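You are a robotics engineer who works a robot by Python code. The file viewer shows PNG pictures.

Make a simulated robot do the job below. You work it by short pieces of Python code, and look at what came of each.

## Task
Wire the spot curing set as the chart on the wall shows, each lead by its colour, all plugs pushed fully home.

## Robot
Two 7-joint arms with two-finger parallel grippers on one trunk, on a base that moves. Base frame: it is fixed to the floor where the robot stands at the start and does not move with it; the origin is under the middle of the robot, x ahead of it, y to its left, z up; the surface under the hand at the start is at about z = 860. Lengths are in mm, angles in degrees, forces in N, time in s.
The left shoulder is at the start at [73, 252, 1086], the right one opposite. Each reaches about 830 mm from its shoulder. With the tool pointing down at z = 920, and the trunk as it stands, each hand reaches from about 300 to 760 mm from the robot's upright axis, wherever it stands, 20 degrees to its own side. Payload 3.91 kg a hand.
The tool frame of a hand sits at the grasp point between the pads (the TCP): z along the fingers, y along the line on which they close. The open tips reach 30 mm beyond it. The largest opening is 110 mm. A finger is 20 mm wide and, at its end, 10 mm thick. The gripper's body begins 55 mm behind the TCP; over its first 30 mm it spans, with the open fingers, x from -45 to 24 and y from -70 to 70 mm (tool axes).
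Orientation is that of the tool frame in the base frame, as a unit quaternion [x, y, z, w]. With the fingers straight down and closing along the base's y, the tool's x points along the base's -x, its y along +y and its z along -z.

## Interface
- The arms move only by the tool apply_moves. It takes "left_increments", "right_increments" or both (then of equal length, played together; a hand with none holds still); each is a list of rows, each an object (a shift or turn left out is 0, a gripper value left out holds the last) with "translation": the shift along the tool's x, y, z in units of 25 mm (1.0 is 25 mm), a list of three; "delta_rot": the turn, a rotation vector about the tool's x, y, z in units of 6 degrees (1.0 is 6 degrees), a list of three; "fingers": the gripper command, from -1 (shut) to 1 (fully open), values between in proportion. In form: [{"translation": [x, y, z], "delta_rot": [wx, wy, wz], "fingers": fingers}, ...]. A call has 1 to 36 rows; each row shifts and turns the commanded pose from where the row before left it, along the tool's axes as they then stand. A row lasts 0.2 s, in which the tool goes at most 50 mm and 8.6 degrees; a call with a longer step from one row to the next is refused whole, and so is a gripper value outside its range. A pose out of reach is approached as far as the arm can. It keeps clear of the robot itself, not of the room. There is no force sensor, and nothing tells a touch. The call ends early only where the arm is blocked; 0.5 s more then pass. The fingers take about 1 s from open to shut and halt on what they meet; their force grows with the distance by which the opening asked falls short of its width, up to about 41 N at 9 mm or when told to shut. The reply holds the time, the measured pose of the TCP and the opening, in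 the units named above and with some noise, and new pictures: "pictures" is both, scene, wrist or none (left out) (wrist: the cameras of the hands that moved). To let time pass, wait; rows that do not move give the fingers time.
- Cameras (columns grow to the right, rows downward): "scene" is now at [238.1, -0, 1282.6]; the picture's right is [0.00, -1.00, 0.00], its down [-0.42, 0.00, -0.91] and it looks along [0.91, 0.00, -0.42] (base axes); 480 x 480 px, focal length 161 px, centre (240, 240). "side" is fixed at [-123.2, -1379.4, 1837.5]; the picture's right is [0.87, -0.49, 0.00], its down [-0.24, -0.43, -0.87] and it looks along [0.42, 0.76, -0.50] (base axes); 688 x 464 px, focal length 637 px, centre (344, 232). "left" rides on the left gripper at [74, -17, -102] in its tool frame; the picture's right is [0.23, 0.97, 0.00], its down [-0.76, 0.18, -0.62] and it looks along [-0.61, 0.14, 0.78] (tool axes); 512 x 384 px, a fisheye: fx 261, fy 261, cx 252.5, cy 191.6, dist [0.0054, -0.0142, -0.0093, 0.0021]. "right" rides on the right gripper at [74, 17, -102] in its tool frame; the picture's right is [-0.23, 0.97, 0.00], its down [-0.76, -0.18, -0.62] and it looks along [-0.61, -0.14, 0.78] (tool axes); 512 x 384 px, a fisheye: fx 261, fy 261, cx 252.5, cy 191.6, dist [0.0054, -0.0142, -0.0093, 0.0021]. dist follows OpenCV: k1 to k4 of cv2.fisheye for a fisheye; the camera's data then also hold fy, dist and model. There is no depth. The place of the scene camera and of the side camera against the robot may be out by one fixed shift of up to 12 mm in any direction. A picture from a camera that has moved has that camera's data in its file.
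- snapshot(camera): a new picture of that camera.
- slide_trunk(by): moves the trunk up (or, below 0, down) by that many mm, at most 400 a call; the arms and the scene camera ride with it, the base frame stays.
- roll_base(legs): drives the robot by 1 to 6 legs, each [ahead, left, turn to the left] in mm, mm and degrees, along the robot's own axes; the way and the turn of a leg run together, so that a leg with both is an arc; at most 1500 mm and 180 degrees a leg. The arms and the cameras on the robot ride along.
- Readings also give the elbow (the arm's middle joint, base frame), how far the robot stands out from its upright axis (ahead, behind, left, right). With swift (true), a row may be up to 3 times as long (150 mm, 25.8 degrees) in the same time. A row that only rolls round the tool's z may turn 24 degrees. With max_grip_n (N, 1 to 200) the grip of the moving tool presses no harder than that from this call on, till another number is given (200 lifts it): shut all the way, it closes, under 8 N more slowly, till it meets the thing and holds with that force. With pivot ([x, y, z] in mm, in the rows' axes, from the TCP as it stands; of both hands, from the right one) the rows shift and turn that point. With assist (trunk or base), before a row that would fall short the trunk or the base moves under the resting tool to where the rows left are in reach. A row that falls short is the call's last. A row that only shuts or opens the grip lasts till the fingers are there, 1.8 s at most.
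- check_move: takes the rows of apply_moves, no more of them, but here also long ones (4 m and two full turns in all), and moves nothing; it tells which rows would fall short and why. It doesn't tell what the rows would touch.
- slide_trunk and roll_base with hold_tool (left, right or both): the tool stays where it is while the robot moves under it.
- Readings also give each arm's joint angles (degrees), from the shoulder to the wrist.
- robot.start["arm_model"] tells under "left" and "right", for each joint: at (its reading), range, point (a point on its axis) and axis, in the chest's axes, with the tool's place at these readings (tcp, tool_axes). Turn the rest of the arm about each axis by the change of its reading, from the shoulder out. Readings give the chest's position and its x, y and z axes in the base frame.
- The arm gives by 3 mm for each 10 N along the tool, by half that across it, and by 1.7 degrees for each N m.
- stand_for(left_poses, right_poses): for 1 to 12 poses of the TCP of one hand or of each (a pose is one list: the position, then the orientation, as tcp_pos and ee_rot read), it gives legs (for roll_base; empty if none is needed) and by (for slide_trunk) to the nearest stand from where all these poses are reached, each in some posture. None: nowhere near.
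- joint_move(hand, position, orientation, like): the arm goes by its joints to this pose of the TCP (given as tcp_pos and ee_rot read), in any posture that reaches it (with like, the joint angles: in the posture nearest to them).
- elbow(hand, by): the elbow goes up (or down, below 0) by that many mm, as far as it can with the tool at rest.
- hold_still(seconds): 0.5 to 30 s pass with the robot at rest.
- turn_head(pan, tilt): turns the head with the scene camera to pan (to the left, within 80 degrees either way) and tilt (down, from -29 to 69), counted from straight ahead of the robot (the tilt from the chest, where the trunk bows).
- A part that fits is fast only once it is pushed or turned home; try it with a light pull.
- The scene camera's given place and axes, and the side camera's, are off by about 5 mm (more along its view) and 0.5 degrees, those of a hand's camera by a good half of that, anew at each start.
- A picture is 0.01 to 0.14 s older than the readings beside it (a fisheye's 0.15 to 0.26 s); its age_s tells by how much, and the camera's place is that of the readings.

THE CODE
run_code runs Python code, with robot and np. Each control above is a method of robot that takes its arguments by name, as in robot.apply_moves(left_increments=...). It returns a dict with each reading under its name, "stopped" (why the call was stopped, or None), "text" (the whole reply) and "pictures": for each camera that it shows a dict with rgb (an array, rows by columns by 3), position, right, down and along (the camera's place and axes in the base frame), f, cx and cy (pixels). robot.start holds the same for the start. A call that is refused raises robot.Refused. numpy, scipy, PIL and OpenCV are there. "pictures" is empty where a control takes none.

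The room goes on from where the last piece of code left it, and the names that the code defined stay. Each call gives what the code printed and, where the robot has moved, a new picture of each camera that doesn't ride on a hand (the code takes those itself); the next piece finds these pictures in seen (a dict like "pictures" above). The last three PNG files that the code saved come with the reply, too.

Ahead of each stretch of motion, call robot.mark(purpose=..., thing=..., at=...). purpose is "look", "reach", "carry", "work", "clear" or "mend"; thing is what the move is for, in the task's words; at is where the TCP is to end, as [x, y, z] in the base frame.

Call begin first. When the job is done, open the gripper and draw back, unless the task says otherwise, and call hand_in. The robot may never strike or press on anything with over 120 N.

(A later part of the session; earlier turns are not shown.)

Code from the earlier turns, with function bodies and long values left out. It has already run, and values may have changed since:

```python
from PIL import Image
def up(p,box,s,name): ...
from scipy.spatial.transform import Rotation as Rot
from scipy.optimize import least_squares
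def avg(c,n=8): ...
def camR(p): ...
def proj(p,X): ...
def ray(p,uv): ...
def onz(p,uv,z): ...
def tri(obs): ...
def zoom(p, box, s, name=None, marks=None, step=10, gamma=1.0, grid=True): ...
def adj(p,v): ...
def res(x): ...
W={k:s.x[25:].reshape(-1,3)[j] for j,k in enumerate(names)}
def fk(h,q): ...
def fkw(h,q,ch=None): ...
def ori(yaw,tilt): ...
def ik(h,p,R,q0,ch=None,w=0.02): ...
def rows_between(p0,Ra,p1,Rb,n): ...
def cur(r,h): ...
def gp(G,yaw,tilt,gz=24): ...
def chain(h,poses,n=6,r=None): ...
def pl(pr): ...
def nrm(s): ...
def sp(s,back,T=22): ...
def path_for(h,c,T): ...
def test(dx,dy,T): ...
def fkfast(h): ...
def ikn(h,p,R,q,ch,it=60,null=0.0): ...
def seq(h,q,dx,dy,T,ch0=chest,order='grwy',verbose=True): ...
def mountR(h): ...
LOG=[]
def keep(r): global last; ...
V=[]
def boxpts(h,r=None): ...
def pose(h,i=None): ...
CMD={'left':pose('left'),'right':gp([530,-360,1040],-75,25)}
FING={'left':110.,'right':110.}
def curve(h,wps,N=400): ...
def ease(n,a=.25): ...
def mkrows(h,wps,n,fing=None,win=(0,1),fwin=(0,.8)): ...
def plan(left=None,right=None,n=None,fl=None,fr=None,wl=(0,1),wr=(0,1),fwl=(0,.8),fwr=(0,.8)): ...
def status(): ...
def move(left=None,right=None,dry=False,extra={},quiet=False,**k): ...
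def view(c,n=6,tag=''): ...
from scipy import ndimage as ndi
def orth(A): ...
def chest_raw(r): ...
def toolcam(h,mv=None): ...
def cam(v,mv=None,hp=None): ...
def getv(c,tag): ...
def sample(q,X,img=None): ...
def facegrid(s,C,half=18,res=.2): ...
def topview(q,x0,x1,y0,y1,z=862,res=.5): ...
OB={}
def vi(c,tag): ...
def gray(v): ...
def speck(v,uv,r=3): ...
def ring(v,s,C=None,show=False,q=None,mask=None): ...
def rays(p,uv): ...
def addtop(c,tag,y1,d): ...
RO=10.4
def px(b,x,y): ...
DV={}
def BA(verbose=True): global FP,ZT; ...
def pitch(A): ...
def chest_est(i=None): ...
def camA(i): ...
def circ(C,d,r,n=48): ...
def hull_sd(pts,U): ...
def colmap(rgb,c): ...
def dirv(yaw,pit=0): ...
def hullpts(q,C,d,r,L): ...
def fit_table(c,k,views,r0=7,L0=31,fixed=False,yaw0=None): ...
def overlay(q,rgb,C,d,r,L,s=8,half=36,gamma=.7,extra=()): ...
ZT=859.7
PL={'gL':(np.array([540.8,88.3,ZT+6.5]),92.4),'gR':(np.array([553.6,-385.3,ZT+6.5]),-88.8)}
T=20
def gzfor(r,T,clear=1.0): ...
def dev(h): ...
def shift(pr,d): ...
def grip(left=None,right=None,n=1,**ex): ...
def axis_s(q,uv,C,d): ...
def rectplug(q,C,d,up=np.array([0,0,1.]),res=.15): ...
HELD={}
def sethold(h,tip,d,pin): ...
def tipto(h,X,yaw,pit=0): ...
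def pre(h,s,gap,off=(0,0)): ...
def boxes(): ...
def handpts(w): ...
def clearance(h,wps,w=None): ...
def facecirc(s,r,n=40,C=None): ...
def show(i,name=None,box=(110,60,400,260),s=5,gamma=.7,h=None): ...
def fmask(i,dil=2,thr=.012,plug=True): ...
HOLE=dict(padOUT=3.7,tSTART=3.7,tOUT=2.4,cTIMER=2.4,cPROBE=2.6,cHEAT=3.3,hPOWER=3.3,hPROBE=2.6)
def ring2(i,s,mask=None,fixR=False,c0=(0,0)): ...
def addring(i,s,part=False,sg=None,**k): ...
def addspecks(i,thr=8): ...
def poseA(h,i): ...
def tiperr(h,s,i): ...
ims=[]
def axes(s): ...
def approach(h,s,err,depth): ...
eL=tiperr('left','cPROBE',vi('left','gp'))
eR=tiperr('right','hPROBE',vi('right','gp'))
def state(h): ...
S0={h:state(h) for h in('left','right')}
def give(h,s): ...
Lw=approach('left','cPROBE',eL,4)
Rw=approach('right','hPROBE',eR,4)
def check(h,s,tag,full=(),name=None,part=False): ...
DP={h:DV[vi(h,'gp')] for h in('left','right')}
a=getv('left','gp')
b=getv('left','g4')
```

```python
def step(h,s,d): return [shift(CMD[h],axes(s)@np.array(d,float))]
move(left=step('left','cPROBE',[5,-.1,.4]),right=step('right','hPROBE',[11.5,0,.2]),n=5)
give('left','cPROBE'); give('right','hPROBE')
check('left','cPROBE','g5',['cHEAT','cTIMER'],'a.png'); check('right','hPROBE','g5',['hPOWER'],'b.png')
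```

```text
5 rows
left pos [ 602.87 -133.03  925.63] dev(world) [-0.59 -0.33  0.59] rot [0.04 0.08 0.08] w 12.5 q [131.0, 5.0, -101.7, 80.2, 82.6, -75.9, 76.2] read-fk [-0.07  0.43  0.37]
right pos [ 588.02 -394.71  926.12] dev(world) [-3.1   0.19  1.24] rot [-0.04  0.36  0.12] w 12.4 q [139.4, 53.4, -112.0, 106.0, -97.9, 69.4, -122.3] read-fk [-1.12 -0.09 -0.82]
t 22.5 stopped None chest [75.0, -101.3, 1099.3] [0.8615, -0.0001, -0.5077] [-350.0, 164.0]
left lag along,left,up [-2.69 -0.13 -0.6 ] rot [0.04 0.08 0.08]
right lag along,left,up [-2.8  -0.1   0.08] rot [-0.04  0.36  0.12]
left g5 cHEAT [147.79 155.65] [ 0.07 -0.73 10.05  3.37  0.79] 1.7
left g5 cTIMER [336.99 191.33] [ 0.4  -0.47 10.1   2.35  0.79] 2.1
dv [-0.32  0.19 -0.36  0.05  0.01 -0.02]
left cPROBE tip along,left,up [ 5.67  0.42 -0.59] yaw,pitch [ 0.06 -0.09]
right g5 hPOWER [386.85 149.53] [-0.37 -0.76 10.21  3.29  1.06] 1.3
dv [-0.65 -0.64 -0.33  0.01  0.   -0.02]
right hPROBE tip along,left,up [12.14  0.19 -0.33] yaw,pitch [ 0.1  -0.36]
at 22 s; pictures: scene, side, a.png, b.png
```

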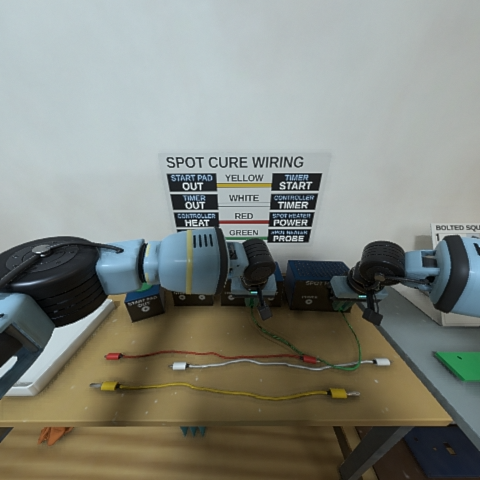

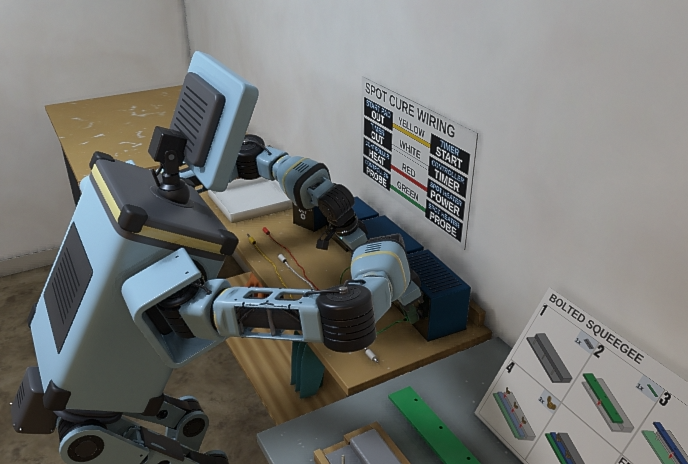

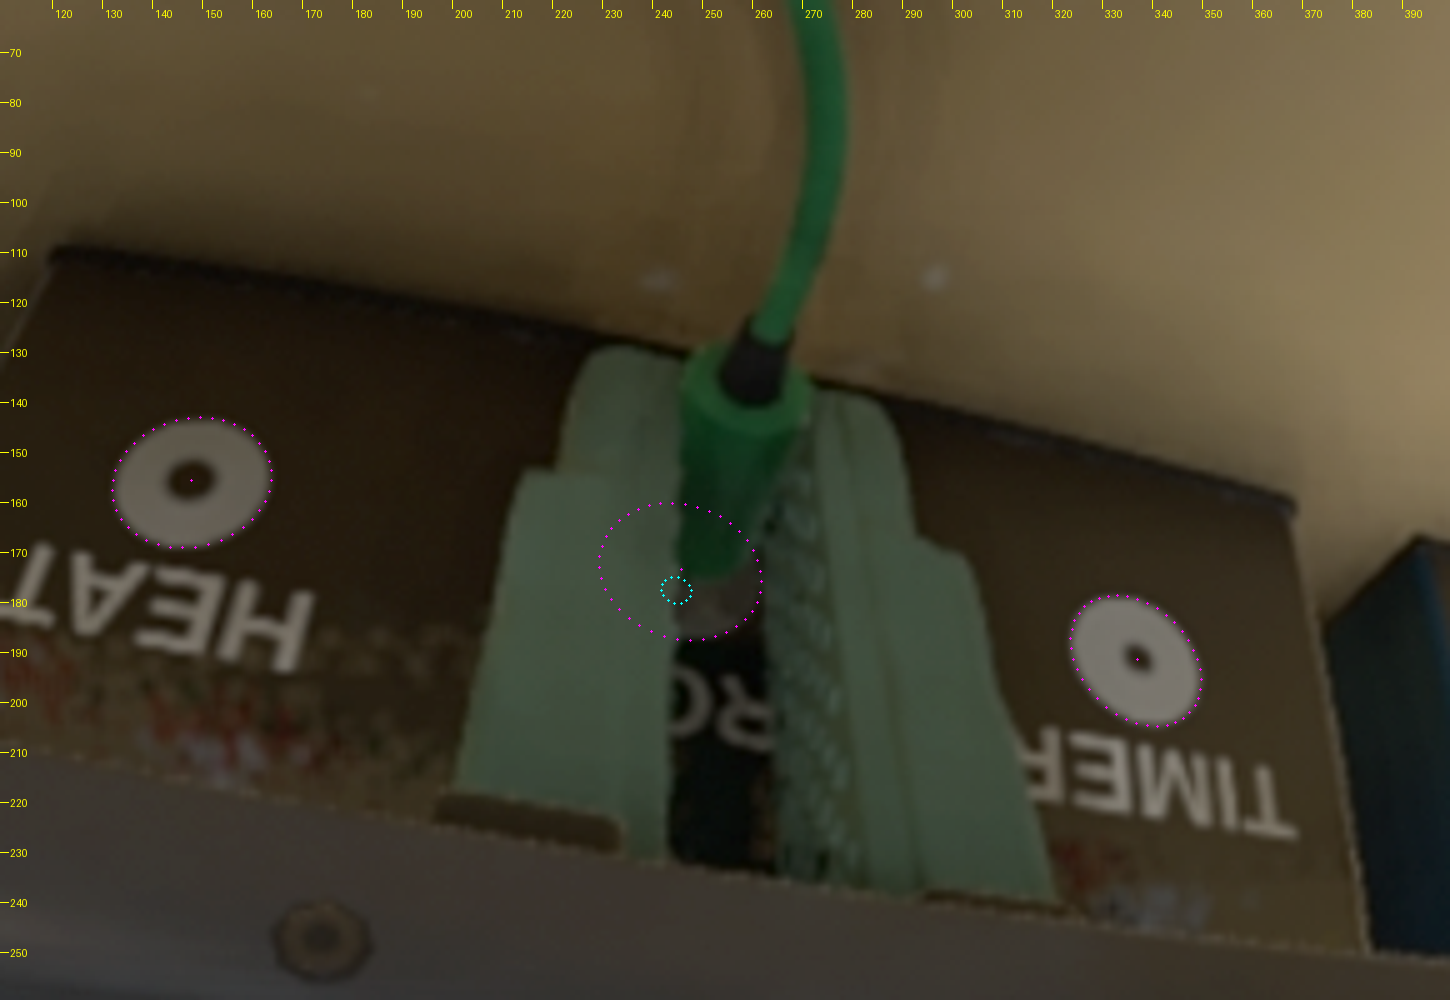

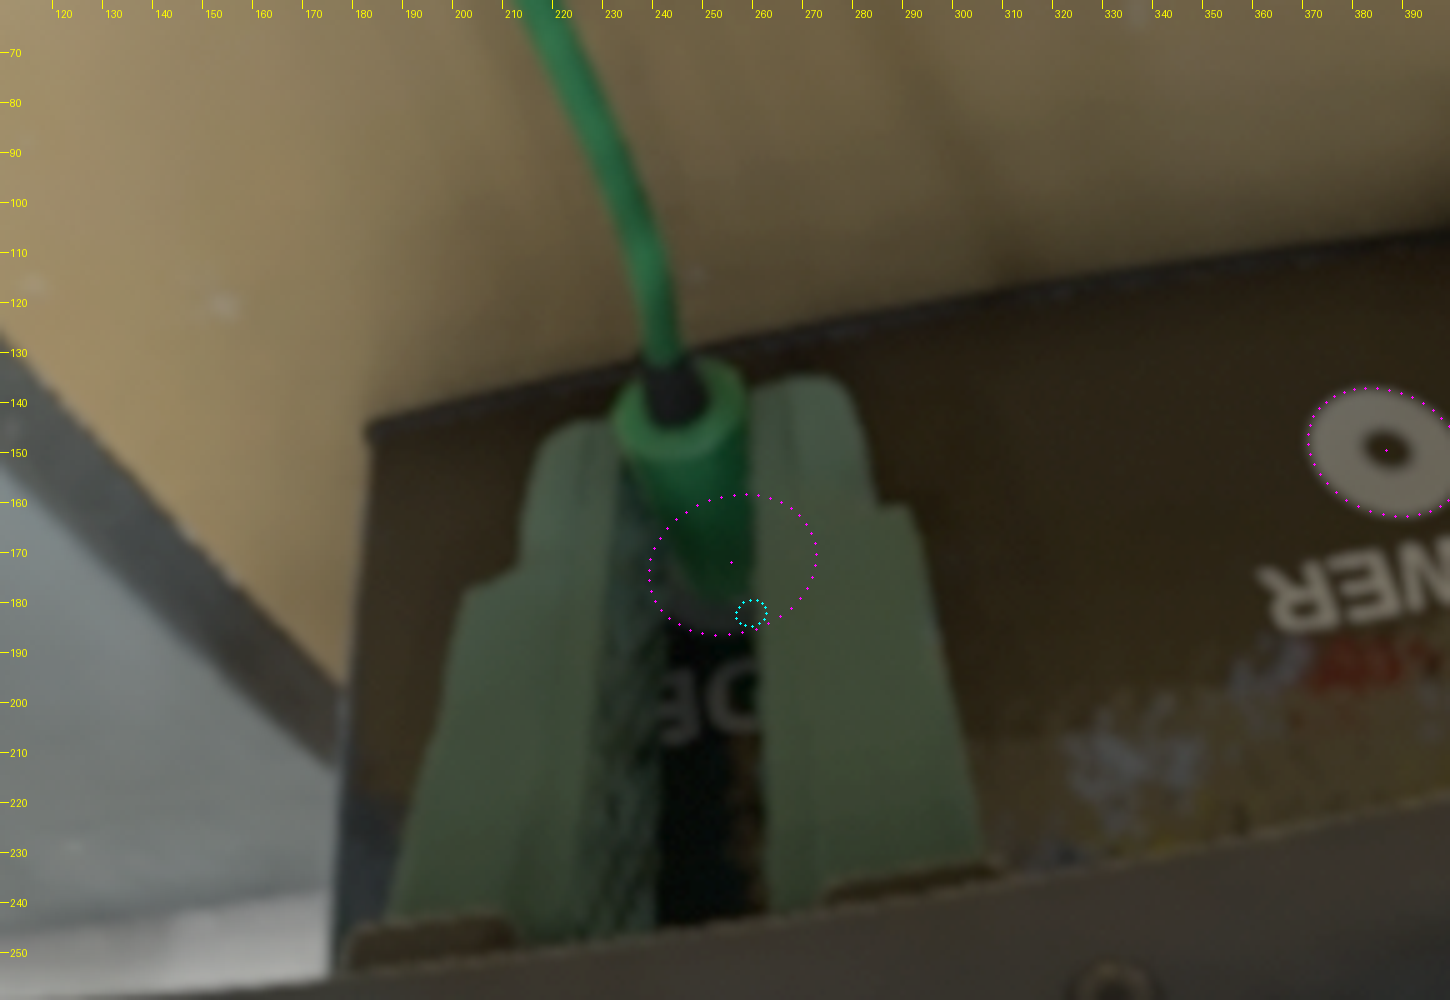

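```python
move(left=step('left','cPROBE',[11,0,0]),right=step('right','hPROBE',[2,0,0]),n=5)
give('left','cPROBE'); give('right','hPROBE')
check('left','cPROBE','g6',['cHEAT','cTIMER']); check('right','hPROBE','g6',['hPOWER'])
def strip(h,tags,name=None,s=7):
    box=(225,115,285,205) if h=='left' else (222,120,282,210)
    im=np.hstack([np.array(zoom(getv(h,t),box,s,gamma=.5)) for t in tags])
    if name: Image.fromarray(im).save(name)
    return im
Image.fromarray(np.vstack([strip(h,['g4','g5','g6']) for h in('left','right')])).save('a.png')
```

```text
5 rows
left pos [ 611.18 -133.22  926.45] dev(world) [-3.28 -0.32  1.4 ] rot [-0.01  0.65  0.1 ] w 12.5 q [131.4, 4.2, -102.3, 77.4, 84.3, -75.3, 74.0] read-fk [-1.18  0.32  0.55]
right pos [ 589.6  -395.05  926.21] dev(world) [-3.52 -0.03  1.33] rot [-0.16  0.34 -0.06] w 12.4 q [139.8, 53.1, -112.4, 105.6, -97.7, 69.3, -122.3] read-fk [-2.3   0.05 -1.11]
t 23.7 stopped None chest [73.0, -100.0, 1097.4] [0.8611, -0.0001, -0.5085] [-350.0, 164.0]
left lag along,left,up [-5.38 -0.17  0.22] rot [-0.01  0.65  0.1 ]
right lag along,left,up [-3.2  -0.34  0.17] rot [-0.16  0.34 -0.06]
left g6 cHEAT [146.77 148.66] [-0.35 -2.2   9.95  3.33  0.8 ] 1.7
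left g6 cTIMER [341.67 186.37] [ 1.32 -2.05  9.99  2.3   0.77] 2.5
dv [-1.52  0.26 -0.9   0.04  0.02 -0.01]
left cPROBE tip along,left,up [12.51  0.42 -0.68] yaw,pitch [ 0.09 -0.67]
right g6 hPOWER [387.28 148.6 ] [ 0.4  -1.43 10.14  3.31  1.06] 1.2
dv [-1.07 -0.13 -0.61  0.01  0.01 -0.  ]
right hPROBE tip along,left,up [13.29  0.27 -0.49] yaw,pitch [-0.07 -0.33]
at 24 s; pictures: scene, side, a.png
```

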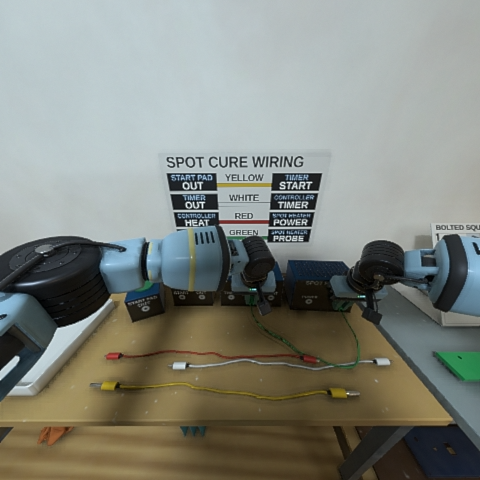

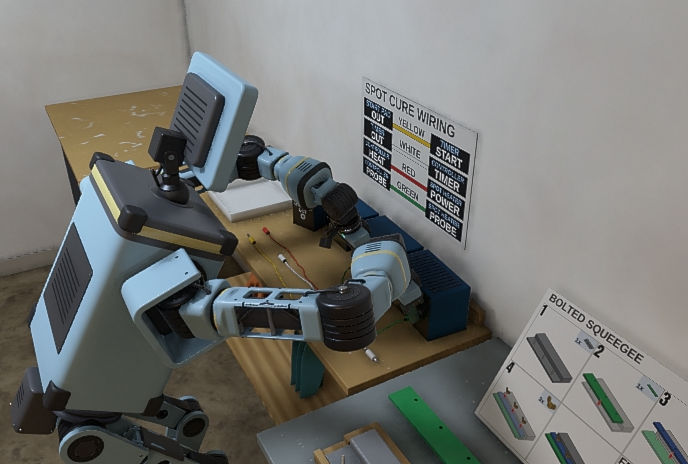

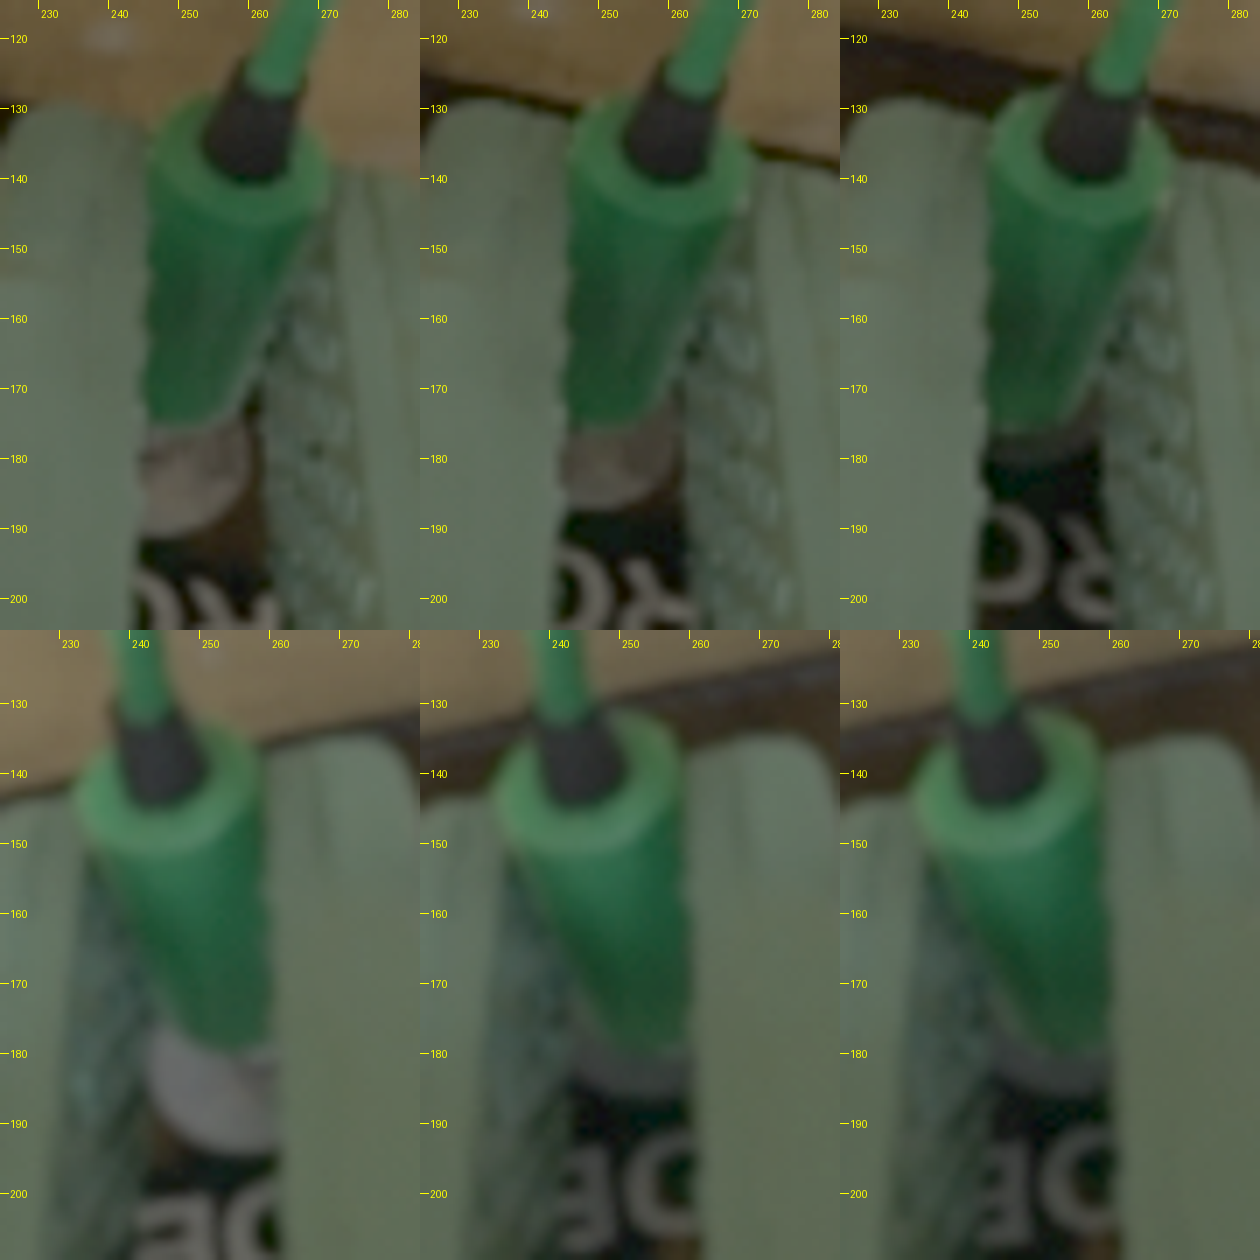

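```python
def track(h,tags,uv0s):
    Xs=None
    for t in tags:
        i=vi(h,t); q=camA(i); out=[]
        for j,uv0 in enumerate(uv0s):
            uv,m=speck(V[i],uv0 if Xs is None else proj(q,Xs[j])[0],4); out.append(onz(q,uv,ZT))
        Xs=out; print(h,t,[x[:2] for x in out])
track('left',['g4','g5','g6'],[(240.5,119.5),(295,119.5)])
track('right',['g4','g5','g6'],[(159.5,129),(337,73)])
for r in LOG[-6:]: print(chest_raw(r)[0],pitch(chest_raw(r)[1]))
```

```text
left g4 [array([ 622.16, -142.49]), array([ 611.3 , -106.45])]
left g5 [array([ 622.4 , -142.54]), array([ 611.35, -106.42])]
left g6 [array([ 622.85, -142.51]), array([ 611.93, -106.46])]
right g4 [array([ 580.06, -457.26]), array([ 573.4 , -333.36])]
right g5 [array([ 580.16, -457.26]), array([ 573.37, -333.3 ])]
right g6 [array([ 580.59, -457.17]), array([ 573.95, -333.27])]
[  76.02 -100.98 1095.67] 30.817345985405428
[  76.04 -101.07 1095.62] 30.817345985405428
[  75.05 -100.9  1097.6 ] 30.663081732075415
[  75.33 -100.68 1098.69] 30.55007943421401
[  74.5  -100.74 1099.21] 30.511735961833335
[  72.98 -100.27 1098.04] 30.562859568094115
at 24 s; pictures: none, as the robot has not moved
```

```python
move(left=step('left','cPROBE',[-6.8,0,0]),right=step('right','hPROBE',[-6.2,0,0]),n=4)
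give('left','cPROBE'); give('right','hPROBE')
check('left','cPROBE','g7',['cHEAT','cTIMER']); check('right','hPROBE','g7',['hPOWER'])
track('left',['g6','g7'],[tuple(proj(camA(vi('left','g6')),[622.85,-142.5,ZT])[0]),tuple(proj(camA(vi('left','g6')),[611.9,-106.5,ZT])[0])])
Image.fromarray(np.vstack([strip(h,['g5','g6','g7']) for h in('left','right')])).save('a.png')
```

```text
4 rows
left pos [ 608.72 -133.31  925.22] dev(world) [ 1.06 -0.54  0.17] rot [-0.26 -0.08  0.04] w 12.5 q [131.7, 4.7, -102.3, 79.0, 83.4, -75.0, 75.3] read-fk [0.98 0.61 1.38]
right pos [ 586.92 -394.67  924.82] dev(world) [-0.01 -0.05 -0.06] rot [-0.06 -0.32  0.11] w 12.4 q [140.0, 53.8, -112.3, 106.9, -98.6, 69.1, -121.6] read-fk [ 0.18 -0.43 -0.12]
t 25.3 stopped None chest [76.6, -100.8, 1097.5] [0.8598, 0.0001, -0.5106] [-350.0, 164.0]
left lag along,left,up [-1.03 -0.31 -1.01] rot [-0.26 -0.08  0.04]
right lag along,left,up [ 0.3  -0.13 -1.23] rot [-0.06 -0.32  0.11]
left g7 cHEAT [146.64 147.6 ] [ 1.06  0.93 10.2   3.38  0.81] 1.7
left g7 cTIMER [342.31 186.13] [-0.31  1.03 10.24  2.37  0.78] 2.2
dv [ 1.24  0.52  0.01  0.02 -0.01 -0.01]
left cPROBE tip along,left,up [13.16  0.44 -0.51] yaw,pitch [0.03 0.1 ]
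right g7 hPOWER [387.32 148.45] [-1.4   1.56 10.37  3.37  1.05] 1.4
dv [ 0.47 -1.09  0.98  0.04 -0.02 -0.05]
right hPROBE tip along,left,up [12.5  -0.21  0.12] yaw,pitch [0.06 0.34]
left g6 [array([ 623.01, -142.51]), array([ 612.08, -106.45])]
left g7 [array([ 622.7 , -142.42]), array([ 611.86, -106.42])]
at 25 s; pictures: scene, side, a.png
```

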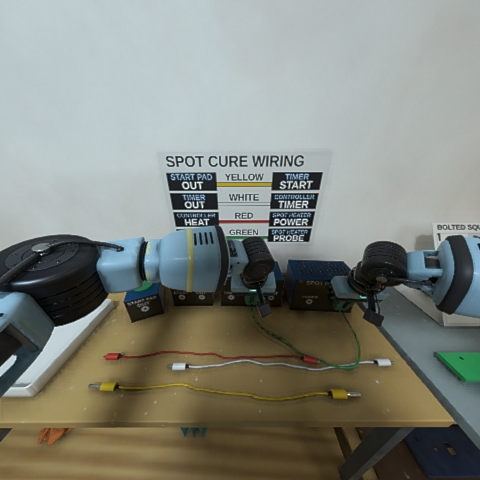

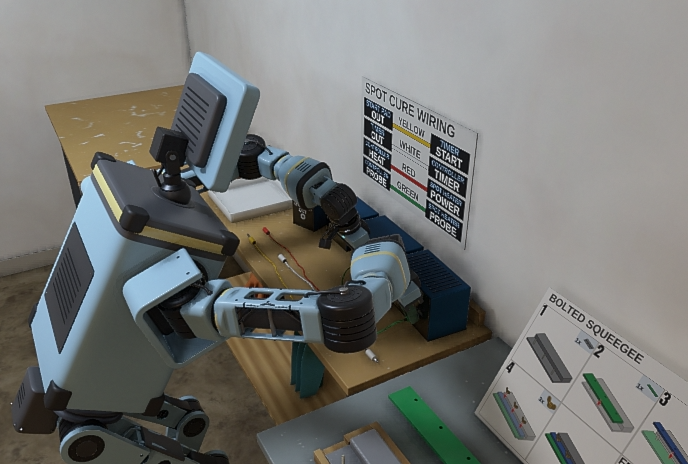

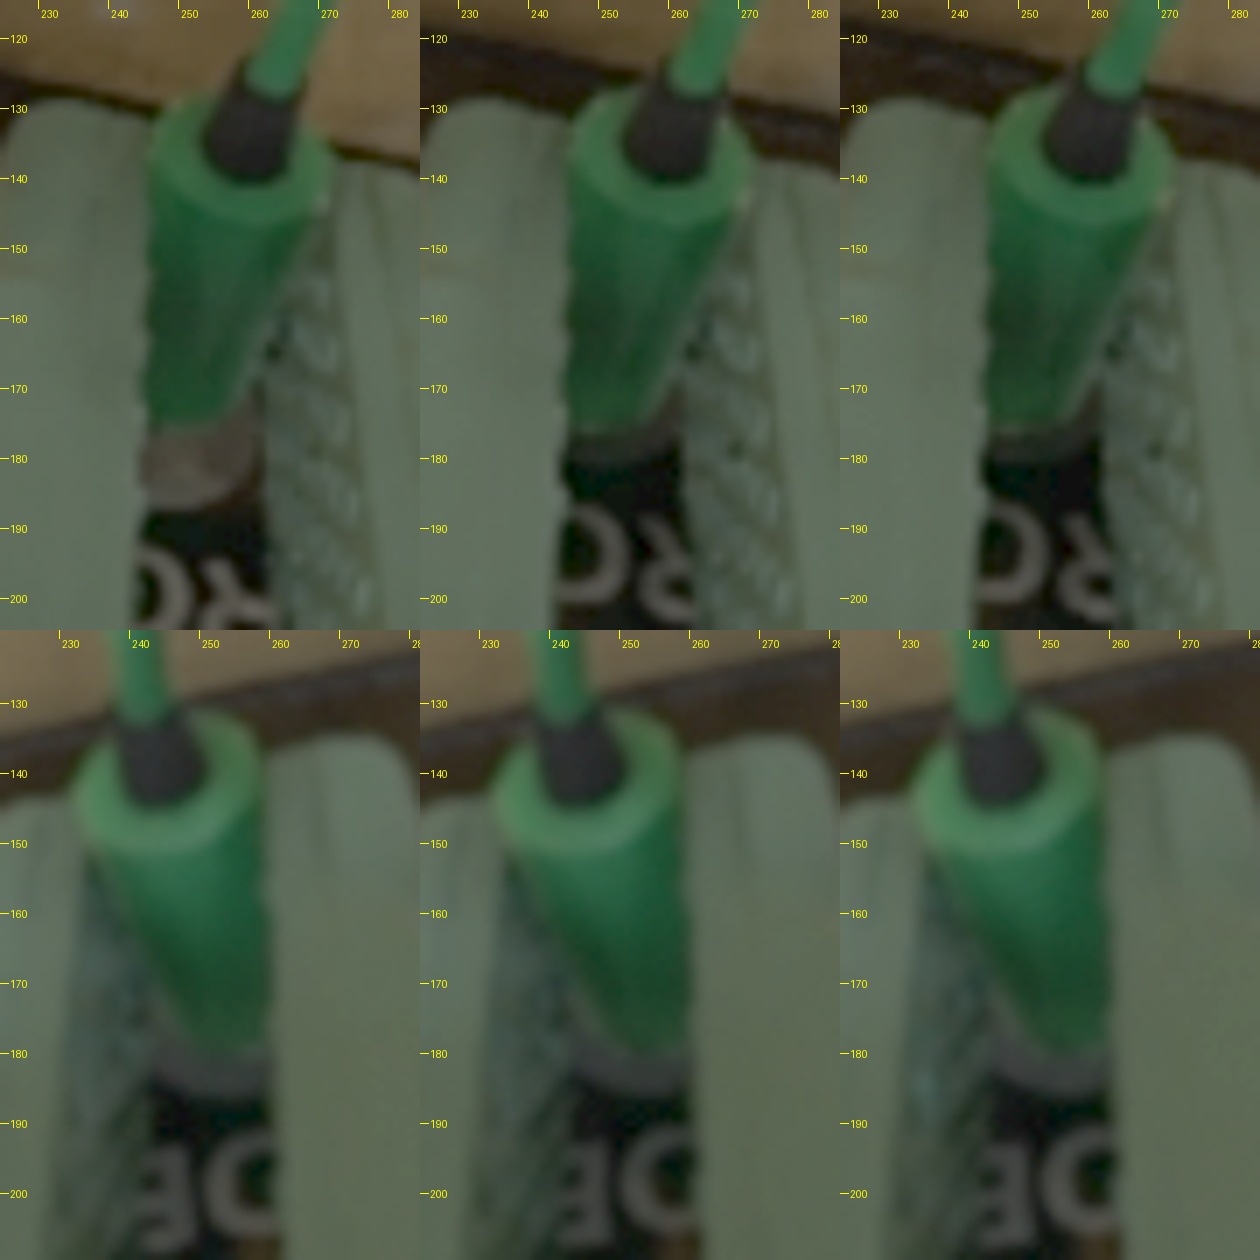

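```python
a=view('scene',8,'g7'); b=view('side',8,'g7')
zoom(a,(220,280,420,420),8,'a.png',gamma=.8)
zoom(b,(280,230,450,380),8,'b.png',gamma=.7)
Image.fromarray(np.vstack([(255*(getv(h,'g7')['rgb'][:220]/255.)**.6).astype(np.uint8) for h in('left','right')])).resize((1280,1100),Image.BICUBIC).save('c.png')
```

```text
at 25 s; pictures: a.png, b.png, c.png
```

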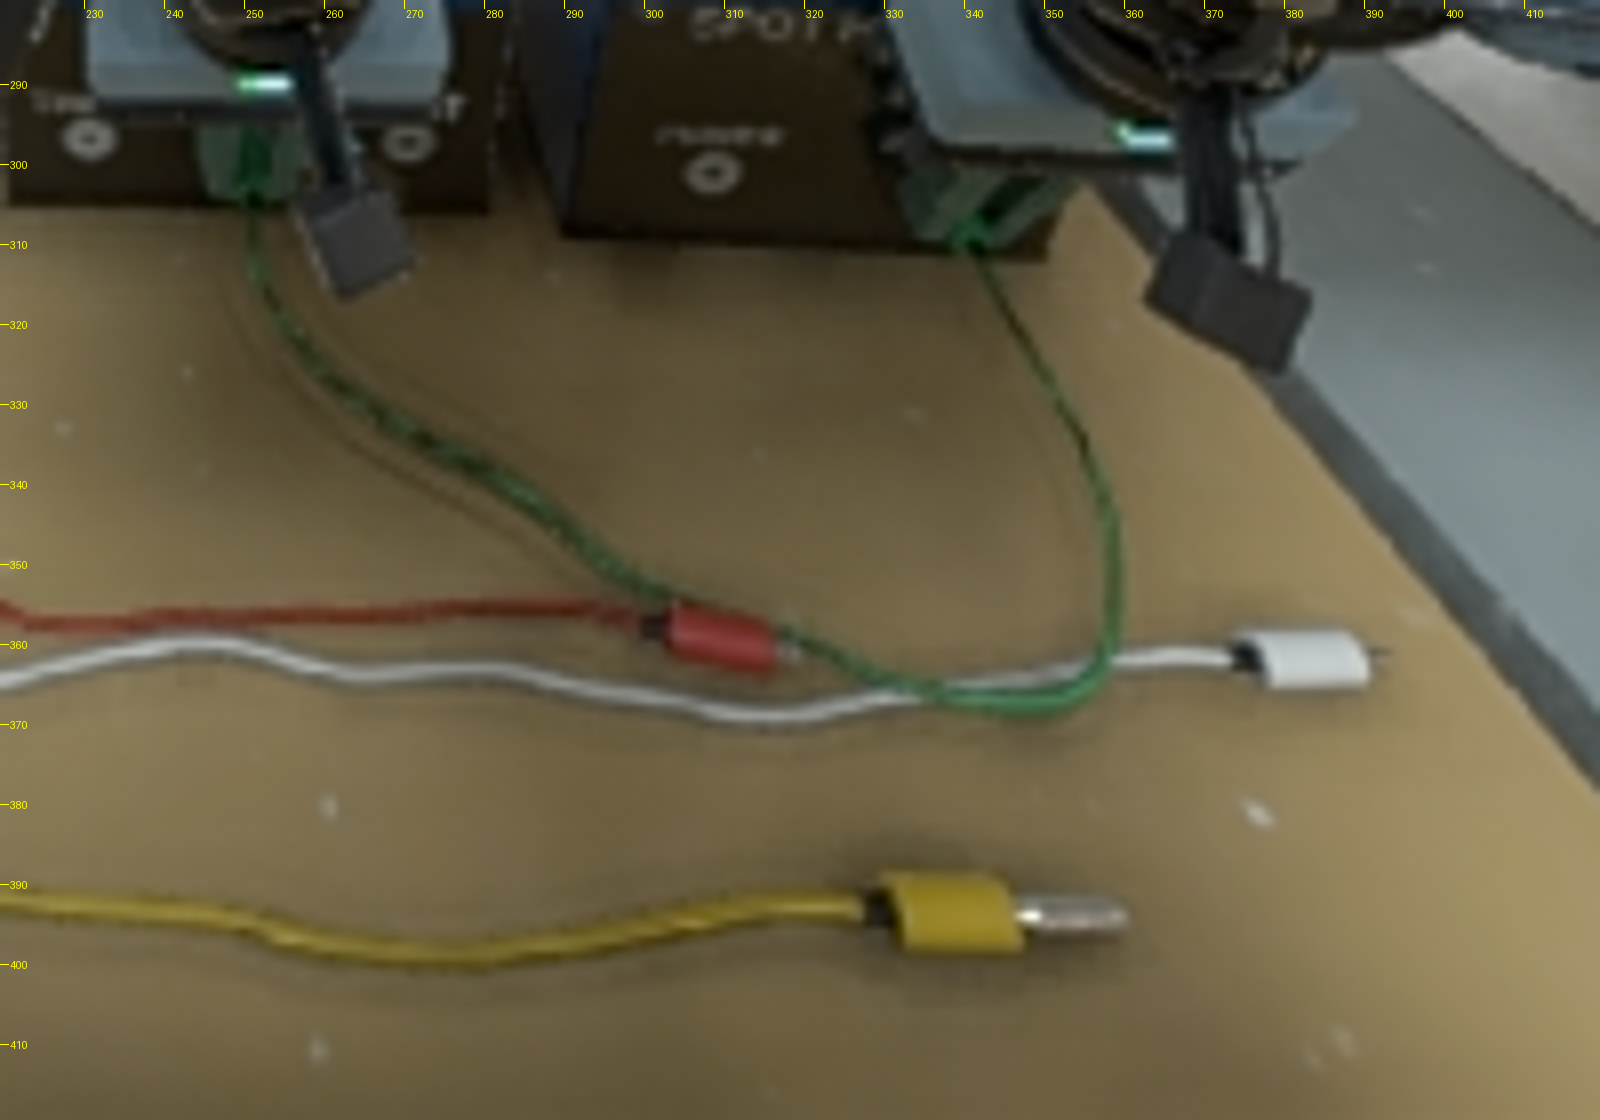

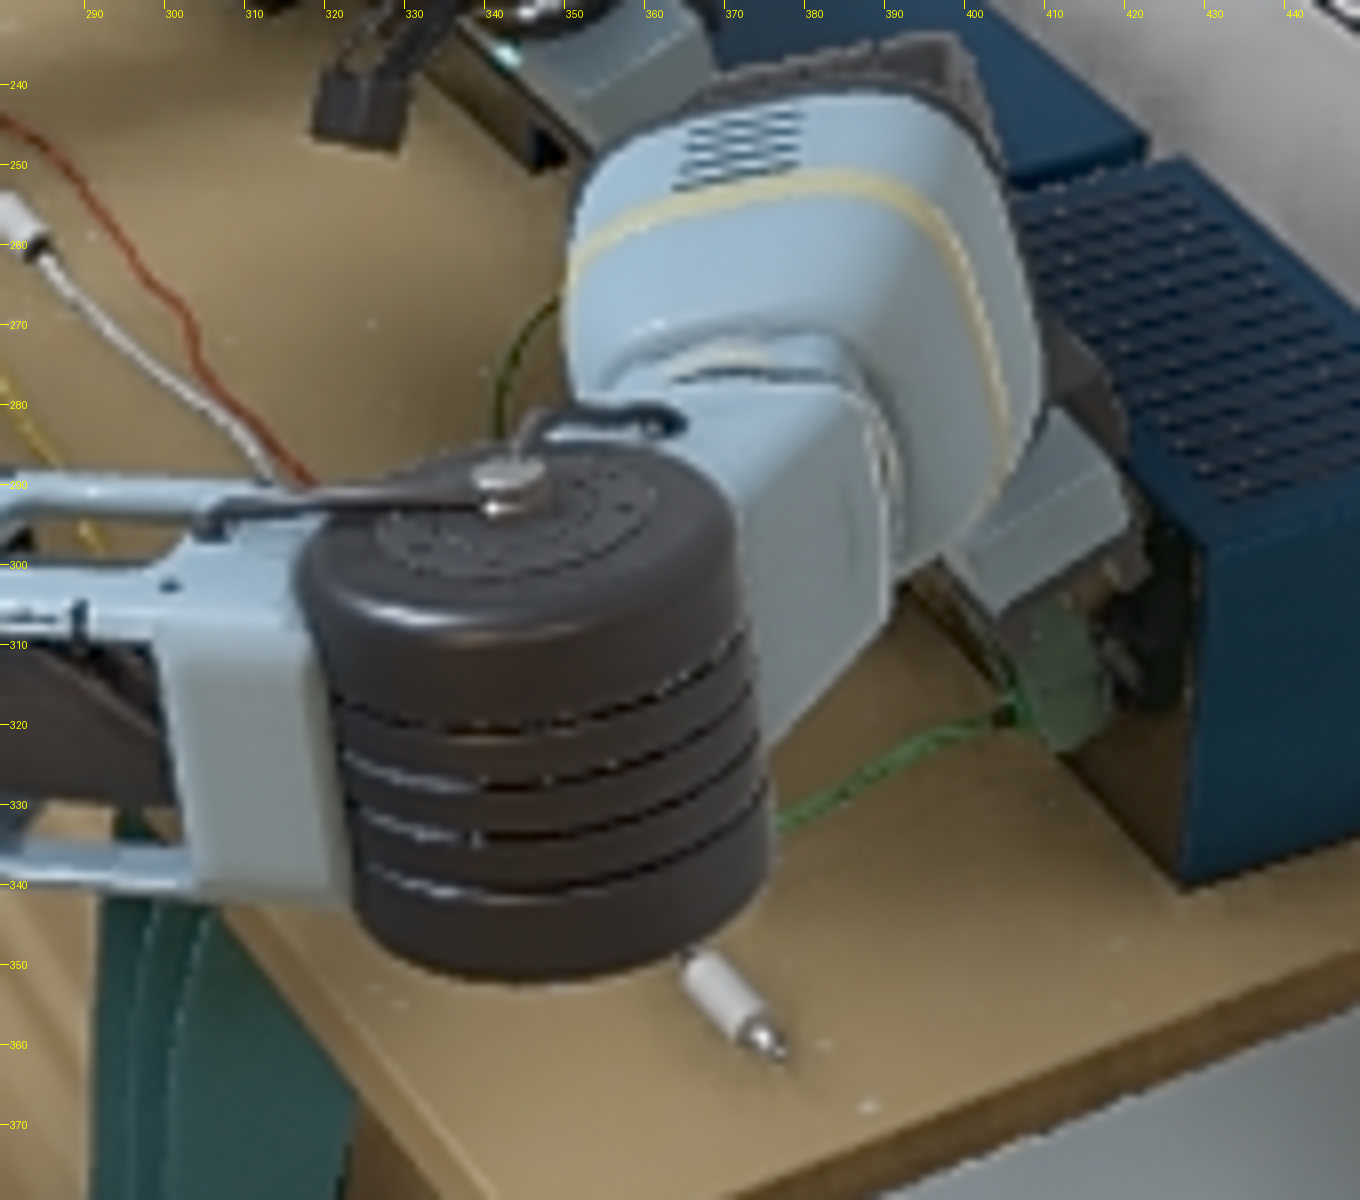

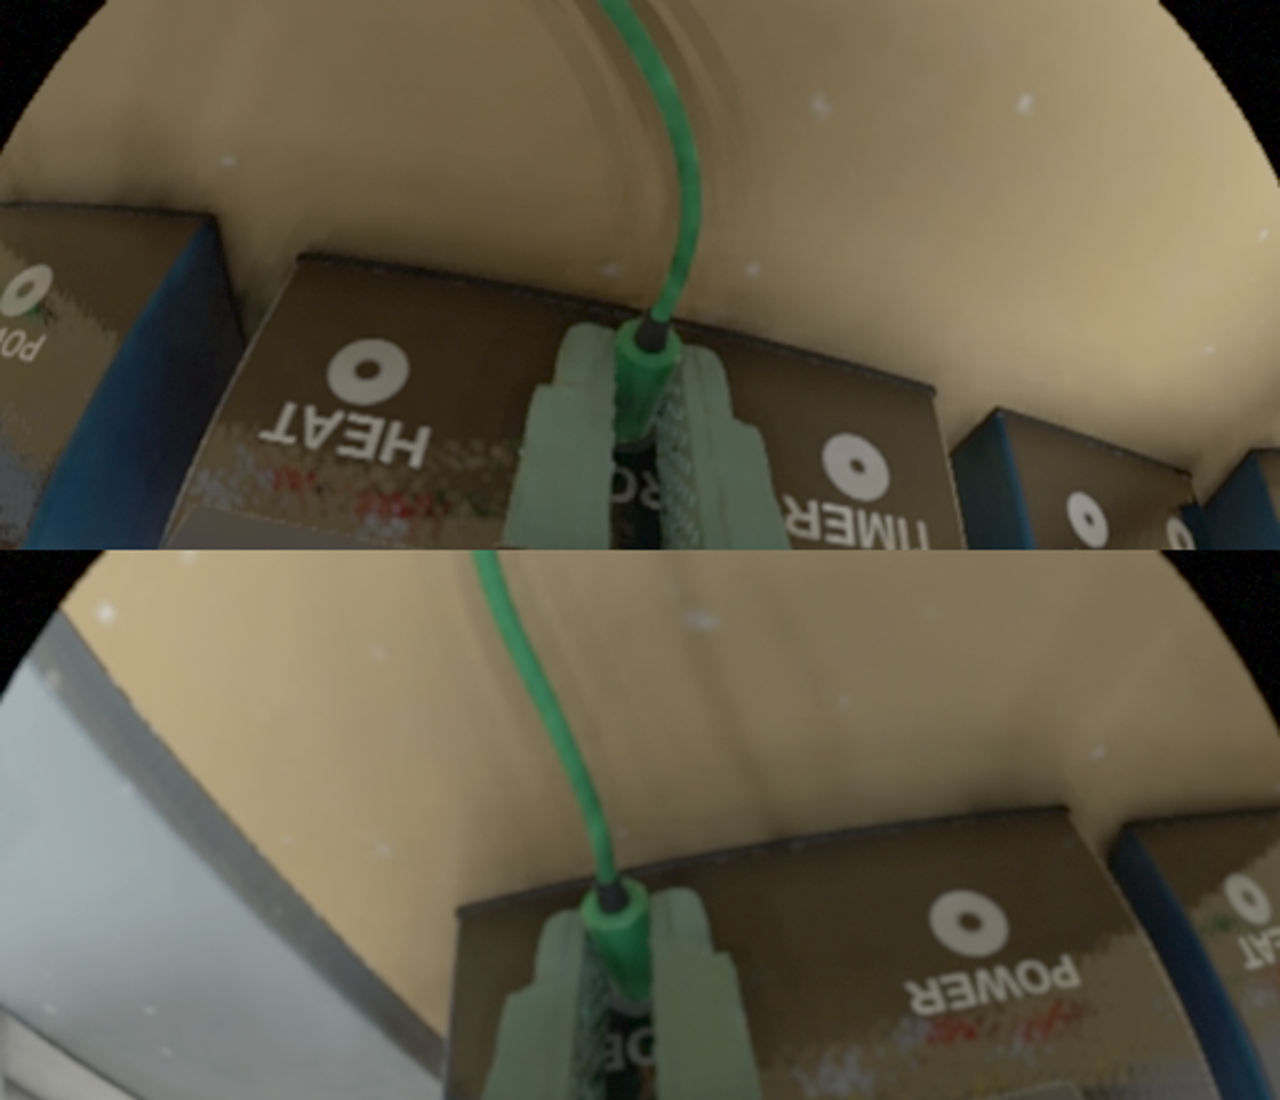

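```python
for k,c,vs_ in(('rL','r',[vi('left','start')]),('wL','w',[vi('left','gh')]),('yL','y',[vi('left','start')]),('wR','w',[vi('right','h1')]),('yR','y',[vi('right','stand')]),('rR','r',[vi('right','stand')])):
    W[k][2]=868; C,yaw,r,L=fit_table(c,k,vs_,8,28); print(k,C,yaw,r,L); PL[k]=(C,yaw); W[k]=C
def move2(left=None,right=None,pre_open={},dry=False,**k):
    # first a row that only opens the fingers, then the path, in one call
    old=dict(FING)
    for h,w in pre_open.items(): FING[h]=w
    kw,hs,n=plan(left,right,**k)
    for h in hs: kw[h+'_increments']=[dict(fingers=float(FING[h]/55-1))]+kw[h+'_increments']
    t=robot.check_move(**kw)['text']
    if dry or 'every row' not in t: FING.update(old); print(n,'rows:',t); return False
    r=keep(robot.apply_moves(**kw))
    for h,w in hs.items():
        CMD[h]=w[-1]; f=k.get('fl' if h=='left' else 'fr')
        if f is not None: FING[h]=f
    for h in pre_open: HELD.pop(h,None)
    if r['stopped']: print(r['text'])
    print(n,'rows'); status(); return not r['stopped']
GZ=gzfor(7.5,T)
hl=gp(PL['rL'][0]+[0,-10,45],90,T,GZ); hr=gp([478,-196,912],-90,T,GZ)
Lw=[shift(CMD['left'],[-12,0,26]),gp([545,-50,945],25,T,GZ),gp([490,130,935],70,T,GZ),hl]
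Rw=[shift(CMD['right'],[-12,1,26]),gp([535,-345,945],-28,T,GZ),gp([488,-240,930],-70,T,GZ),hr]
print(clearance('left',Lw,32),clearance('right',Rw,32))
move2(left=Lw,right=Rw,pre_open={'left':32,'right':28},dry=True)
```

```text
rL [477.88 209.73 867.3 ] 91.11346409020115 7.25093017741677 23.040876368019497
wL [451.41  45.07 864.88] 90.10007430611094 4.8317910716292385 27.249040033395115
yL [419.04 175.42 868.69] 89.54677061678208 8.650247986304205 23.624571485600708
wR [ 464.15 -430.31  867.61] -89.3419430788061 7.567558475086177 26.80048821386265
yR [ 406.44 -296.08  868.72] -91.91825881700701 8.674291115378548 26.051547039079228
rR [ 485.37 -263.28  867.43] -89.49130255403952 7.389437920961807 24.381721441532594
(6.5, 'c', np.float64(0.0), [-10.0, -10.0, 30.0]) (4.8, 'h', np.float64(0.0), [-10.0, 10.0, 30.0])
20 rows: every row is in reach
at 25 s; pictures: scene, side
```

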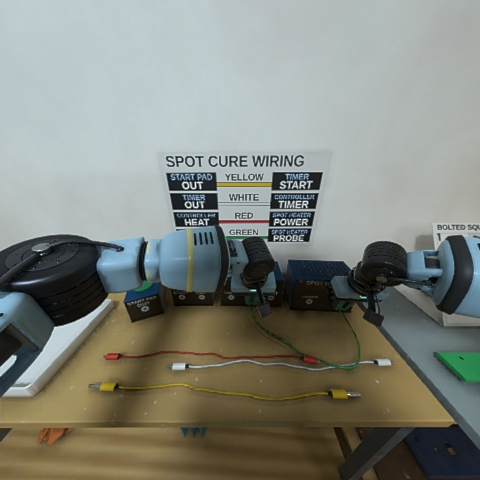

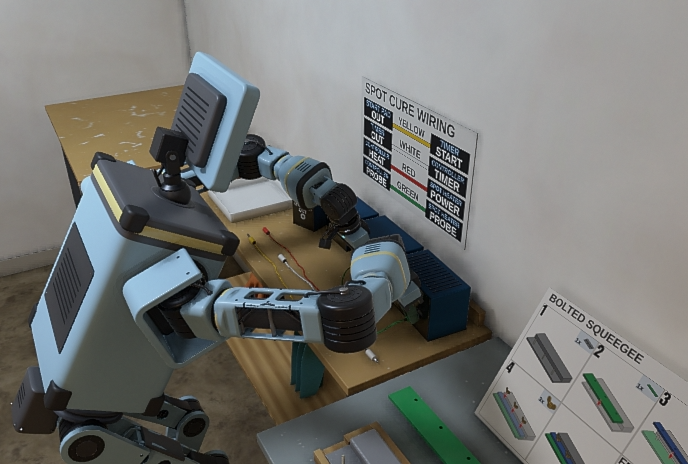

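```python
robot.mark(purpose='clear',thing='green plugs',at=[float(x) for x in Lw[0][0]])
grip(32,28); HELD.clear()
robot.mark(purpose='reach',thing='red lead',at=[float(x) for x in hl[0]])
move(left=Lw,right=Rw)
a=view('left',8,'rh'); b=view('right',8,'rh'); c=view('scene',8,'rh'); d=view('side',8,'rh')
zoom(a,(0,0,512,260),3,'a.png',gamma=.7,step=20); zoom(b,(0,0,512,260),3,'b.png',gamma=.7,step=20)
```

```text
left pos [ 607.71 -132.89  926.72] dev(world) [ 0.06 -0.11  1.68] rot [-0.24 -0.14  0.16] w 31.5 q [131.8, 4.8, -102.3, 79.3, 83.4, -75.1, 75.6] read-fk [-0.51  0.19 -0.52]
right pos [ 586.26 -395.28  924.68] dev(world) [-0.67 -0.65 -0.2 ] rot [-0.11  0.23  0.02] w 28.4 q [139.9, 53.7, -112.3, 106.6, -98.1, 69.4, -121.9] read-fk [ 0.94 -0.02  0.82]
t 26.7 stopped None chest [75.4, -99.7, 1097.1] [0.8602, 0.0, -0.5099] [-350.0, 164.0]
20 rows
left pos [478.67 191.05 937.34] dev(world) [ 0.79  0.45 -0.06] rot [-0.1  -0.17  0.25] w 31.5 q [143.3, 49.2, -112.1, 116.7, 92.2, -97.3, 154.2] read-fk [ 0.13 -0.75 -0.74]
right pos [ 477.89 -186.8   937.39] dev(world) [-0.11  0.06  0.28] rot [-0.01  0.14 -0.03] w 28.4 q [141.5, 15.0, -108.7, 101.9, -75.3, 93.6, -8.6] read-fk [-0.59 -1.3   0.41]
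t 31.2 stopped None chest [76.6, -100.9, 1095.5] [0.8591, 0.0, -0.5118] [-350.0, 164.0]
at 31 s; pictures: scene, side, a.png, b.png
```

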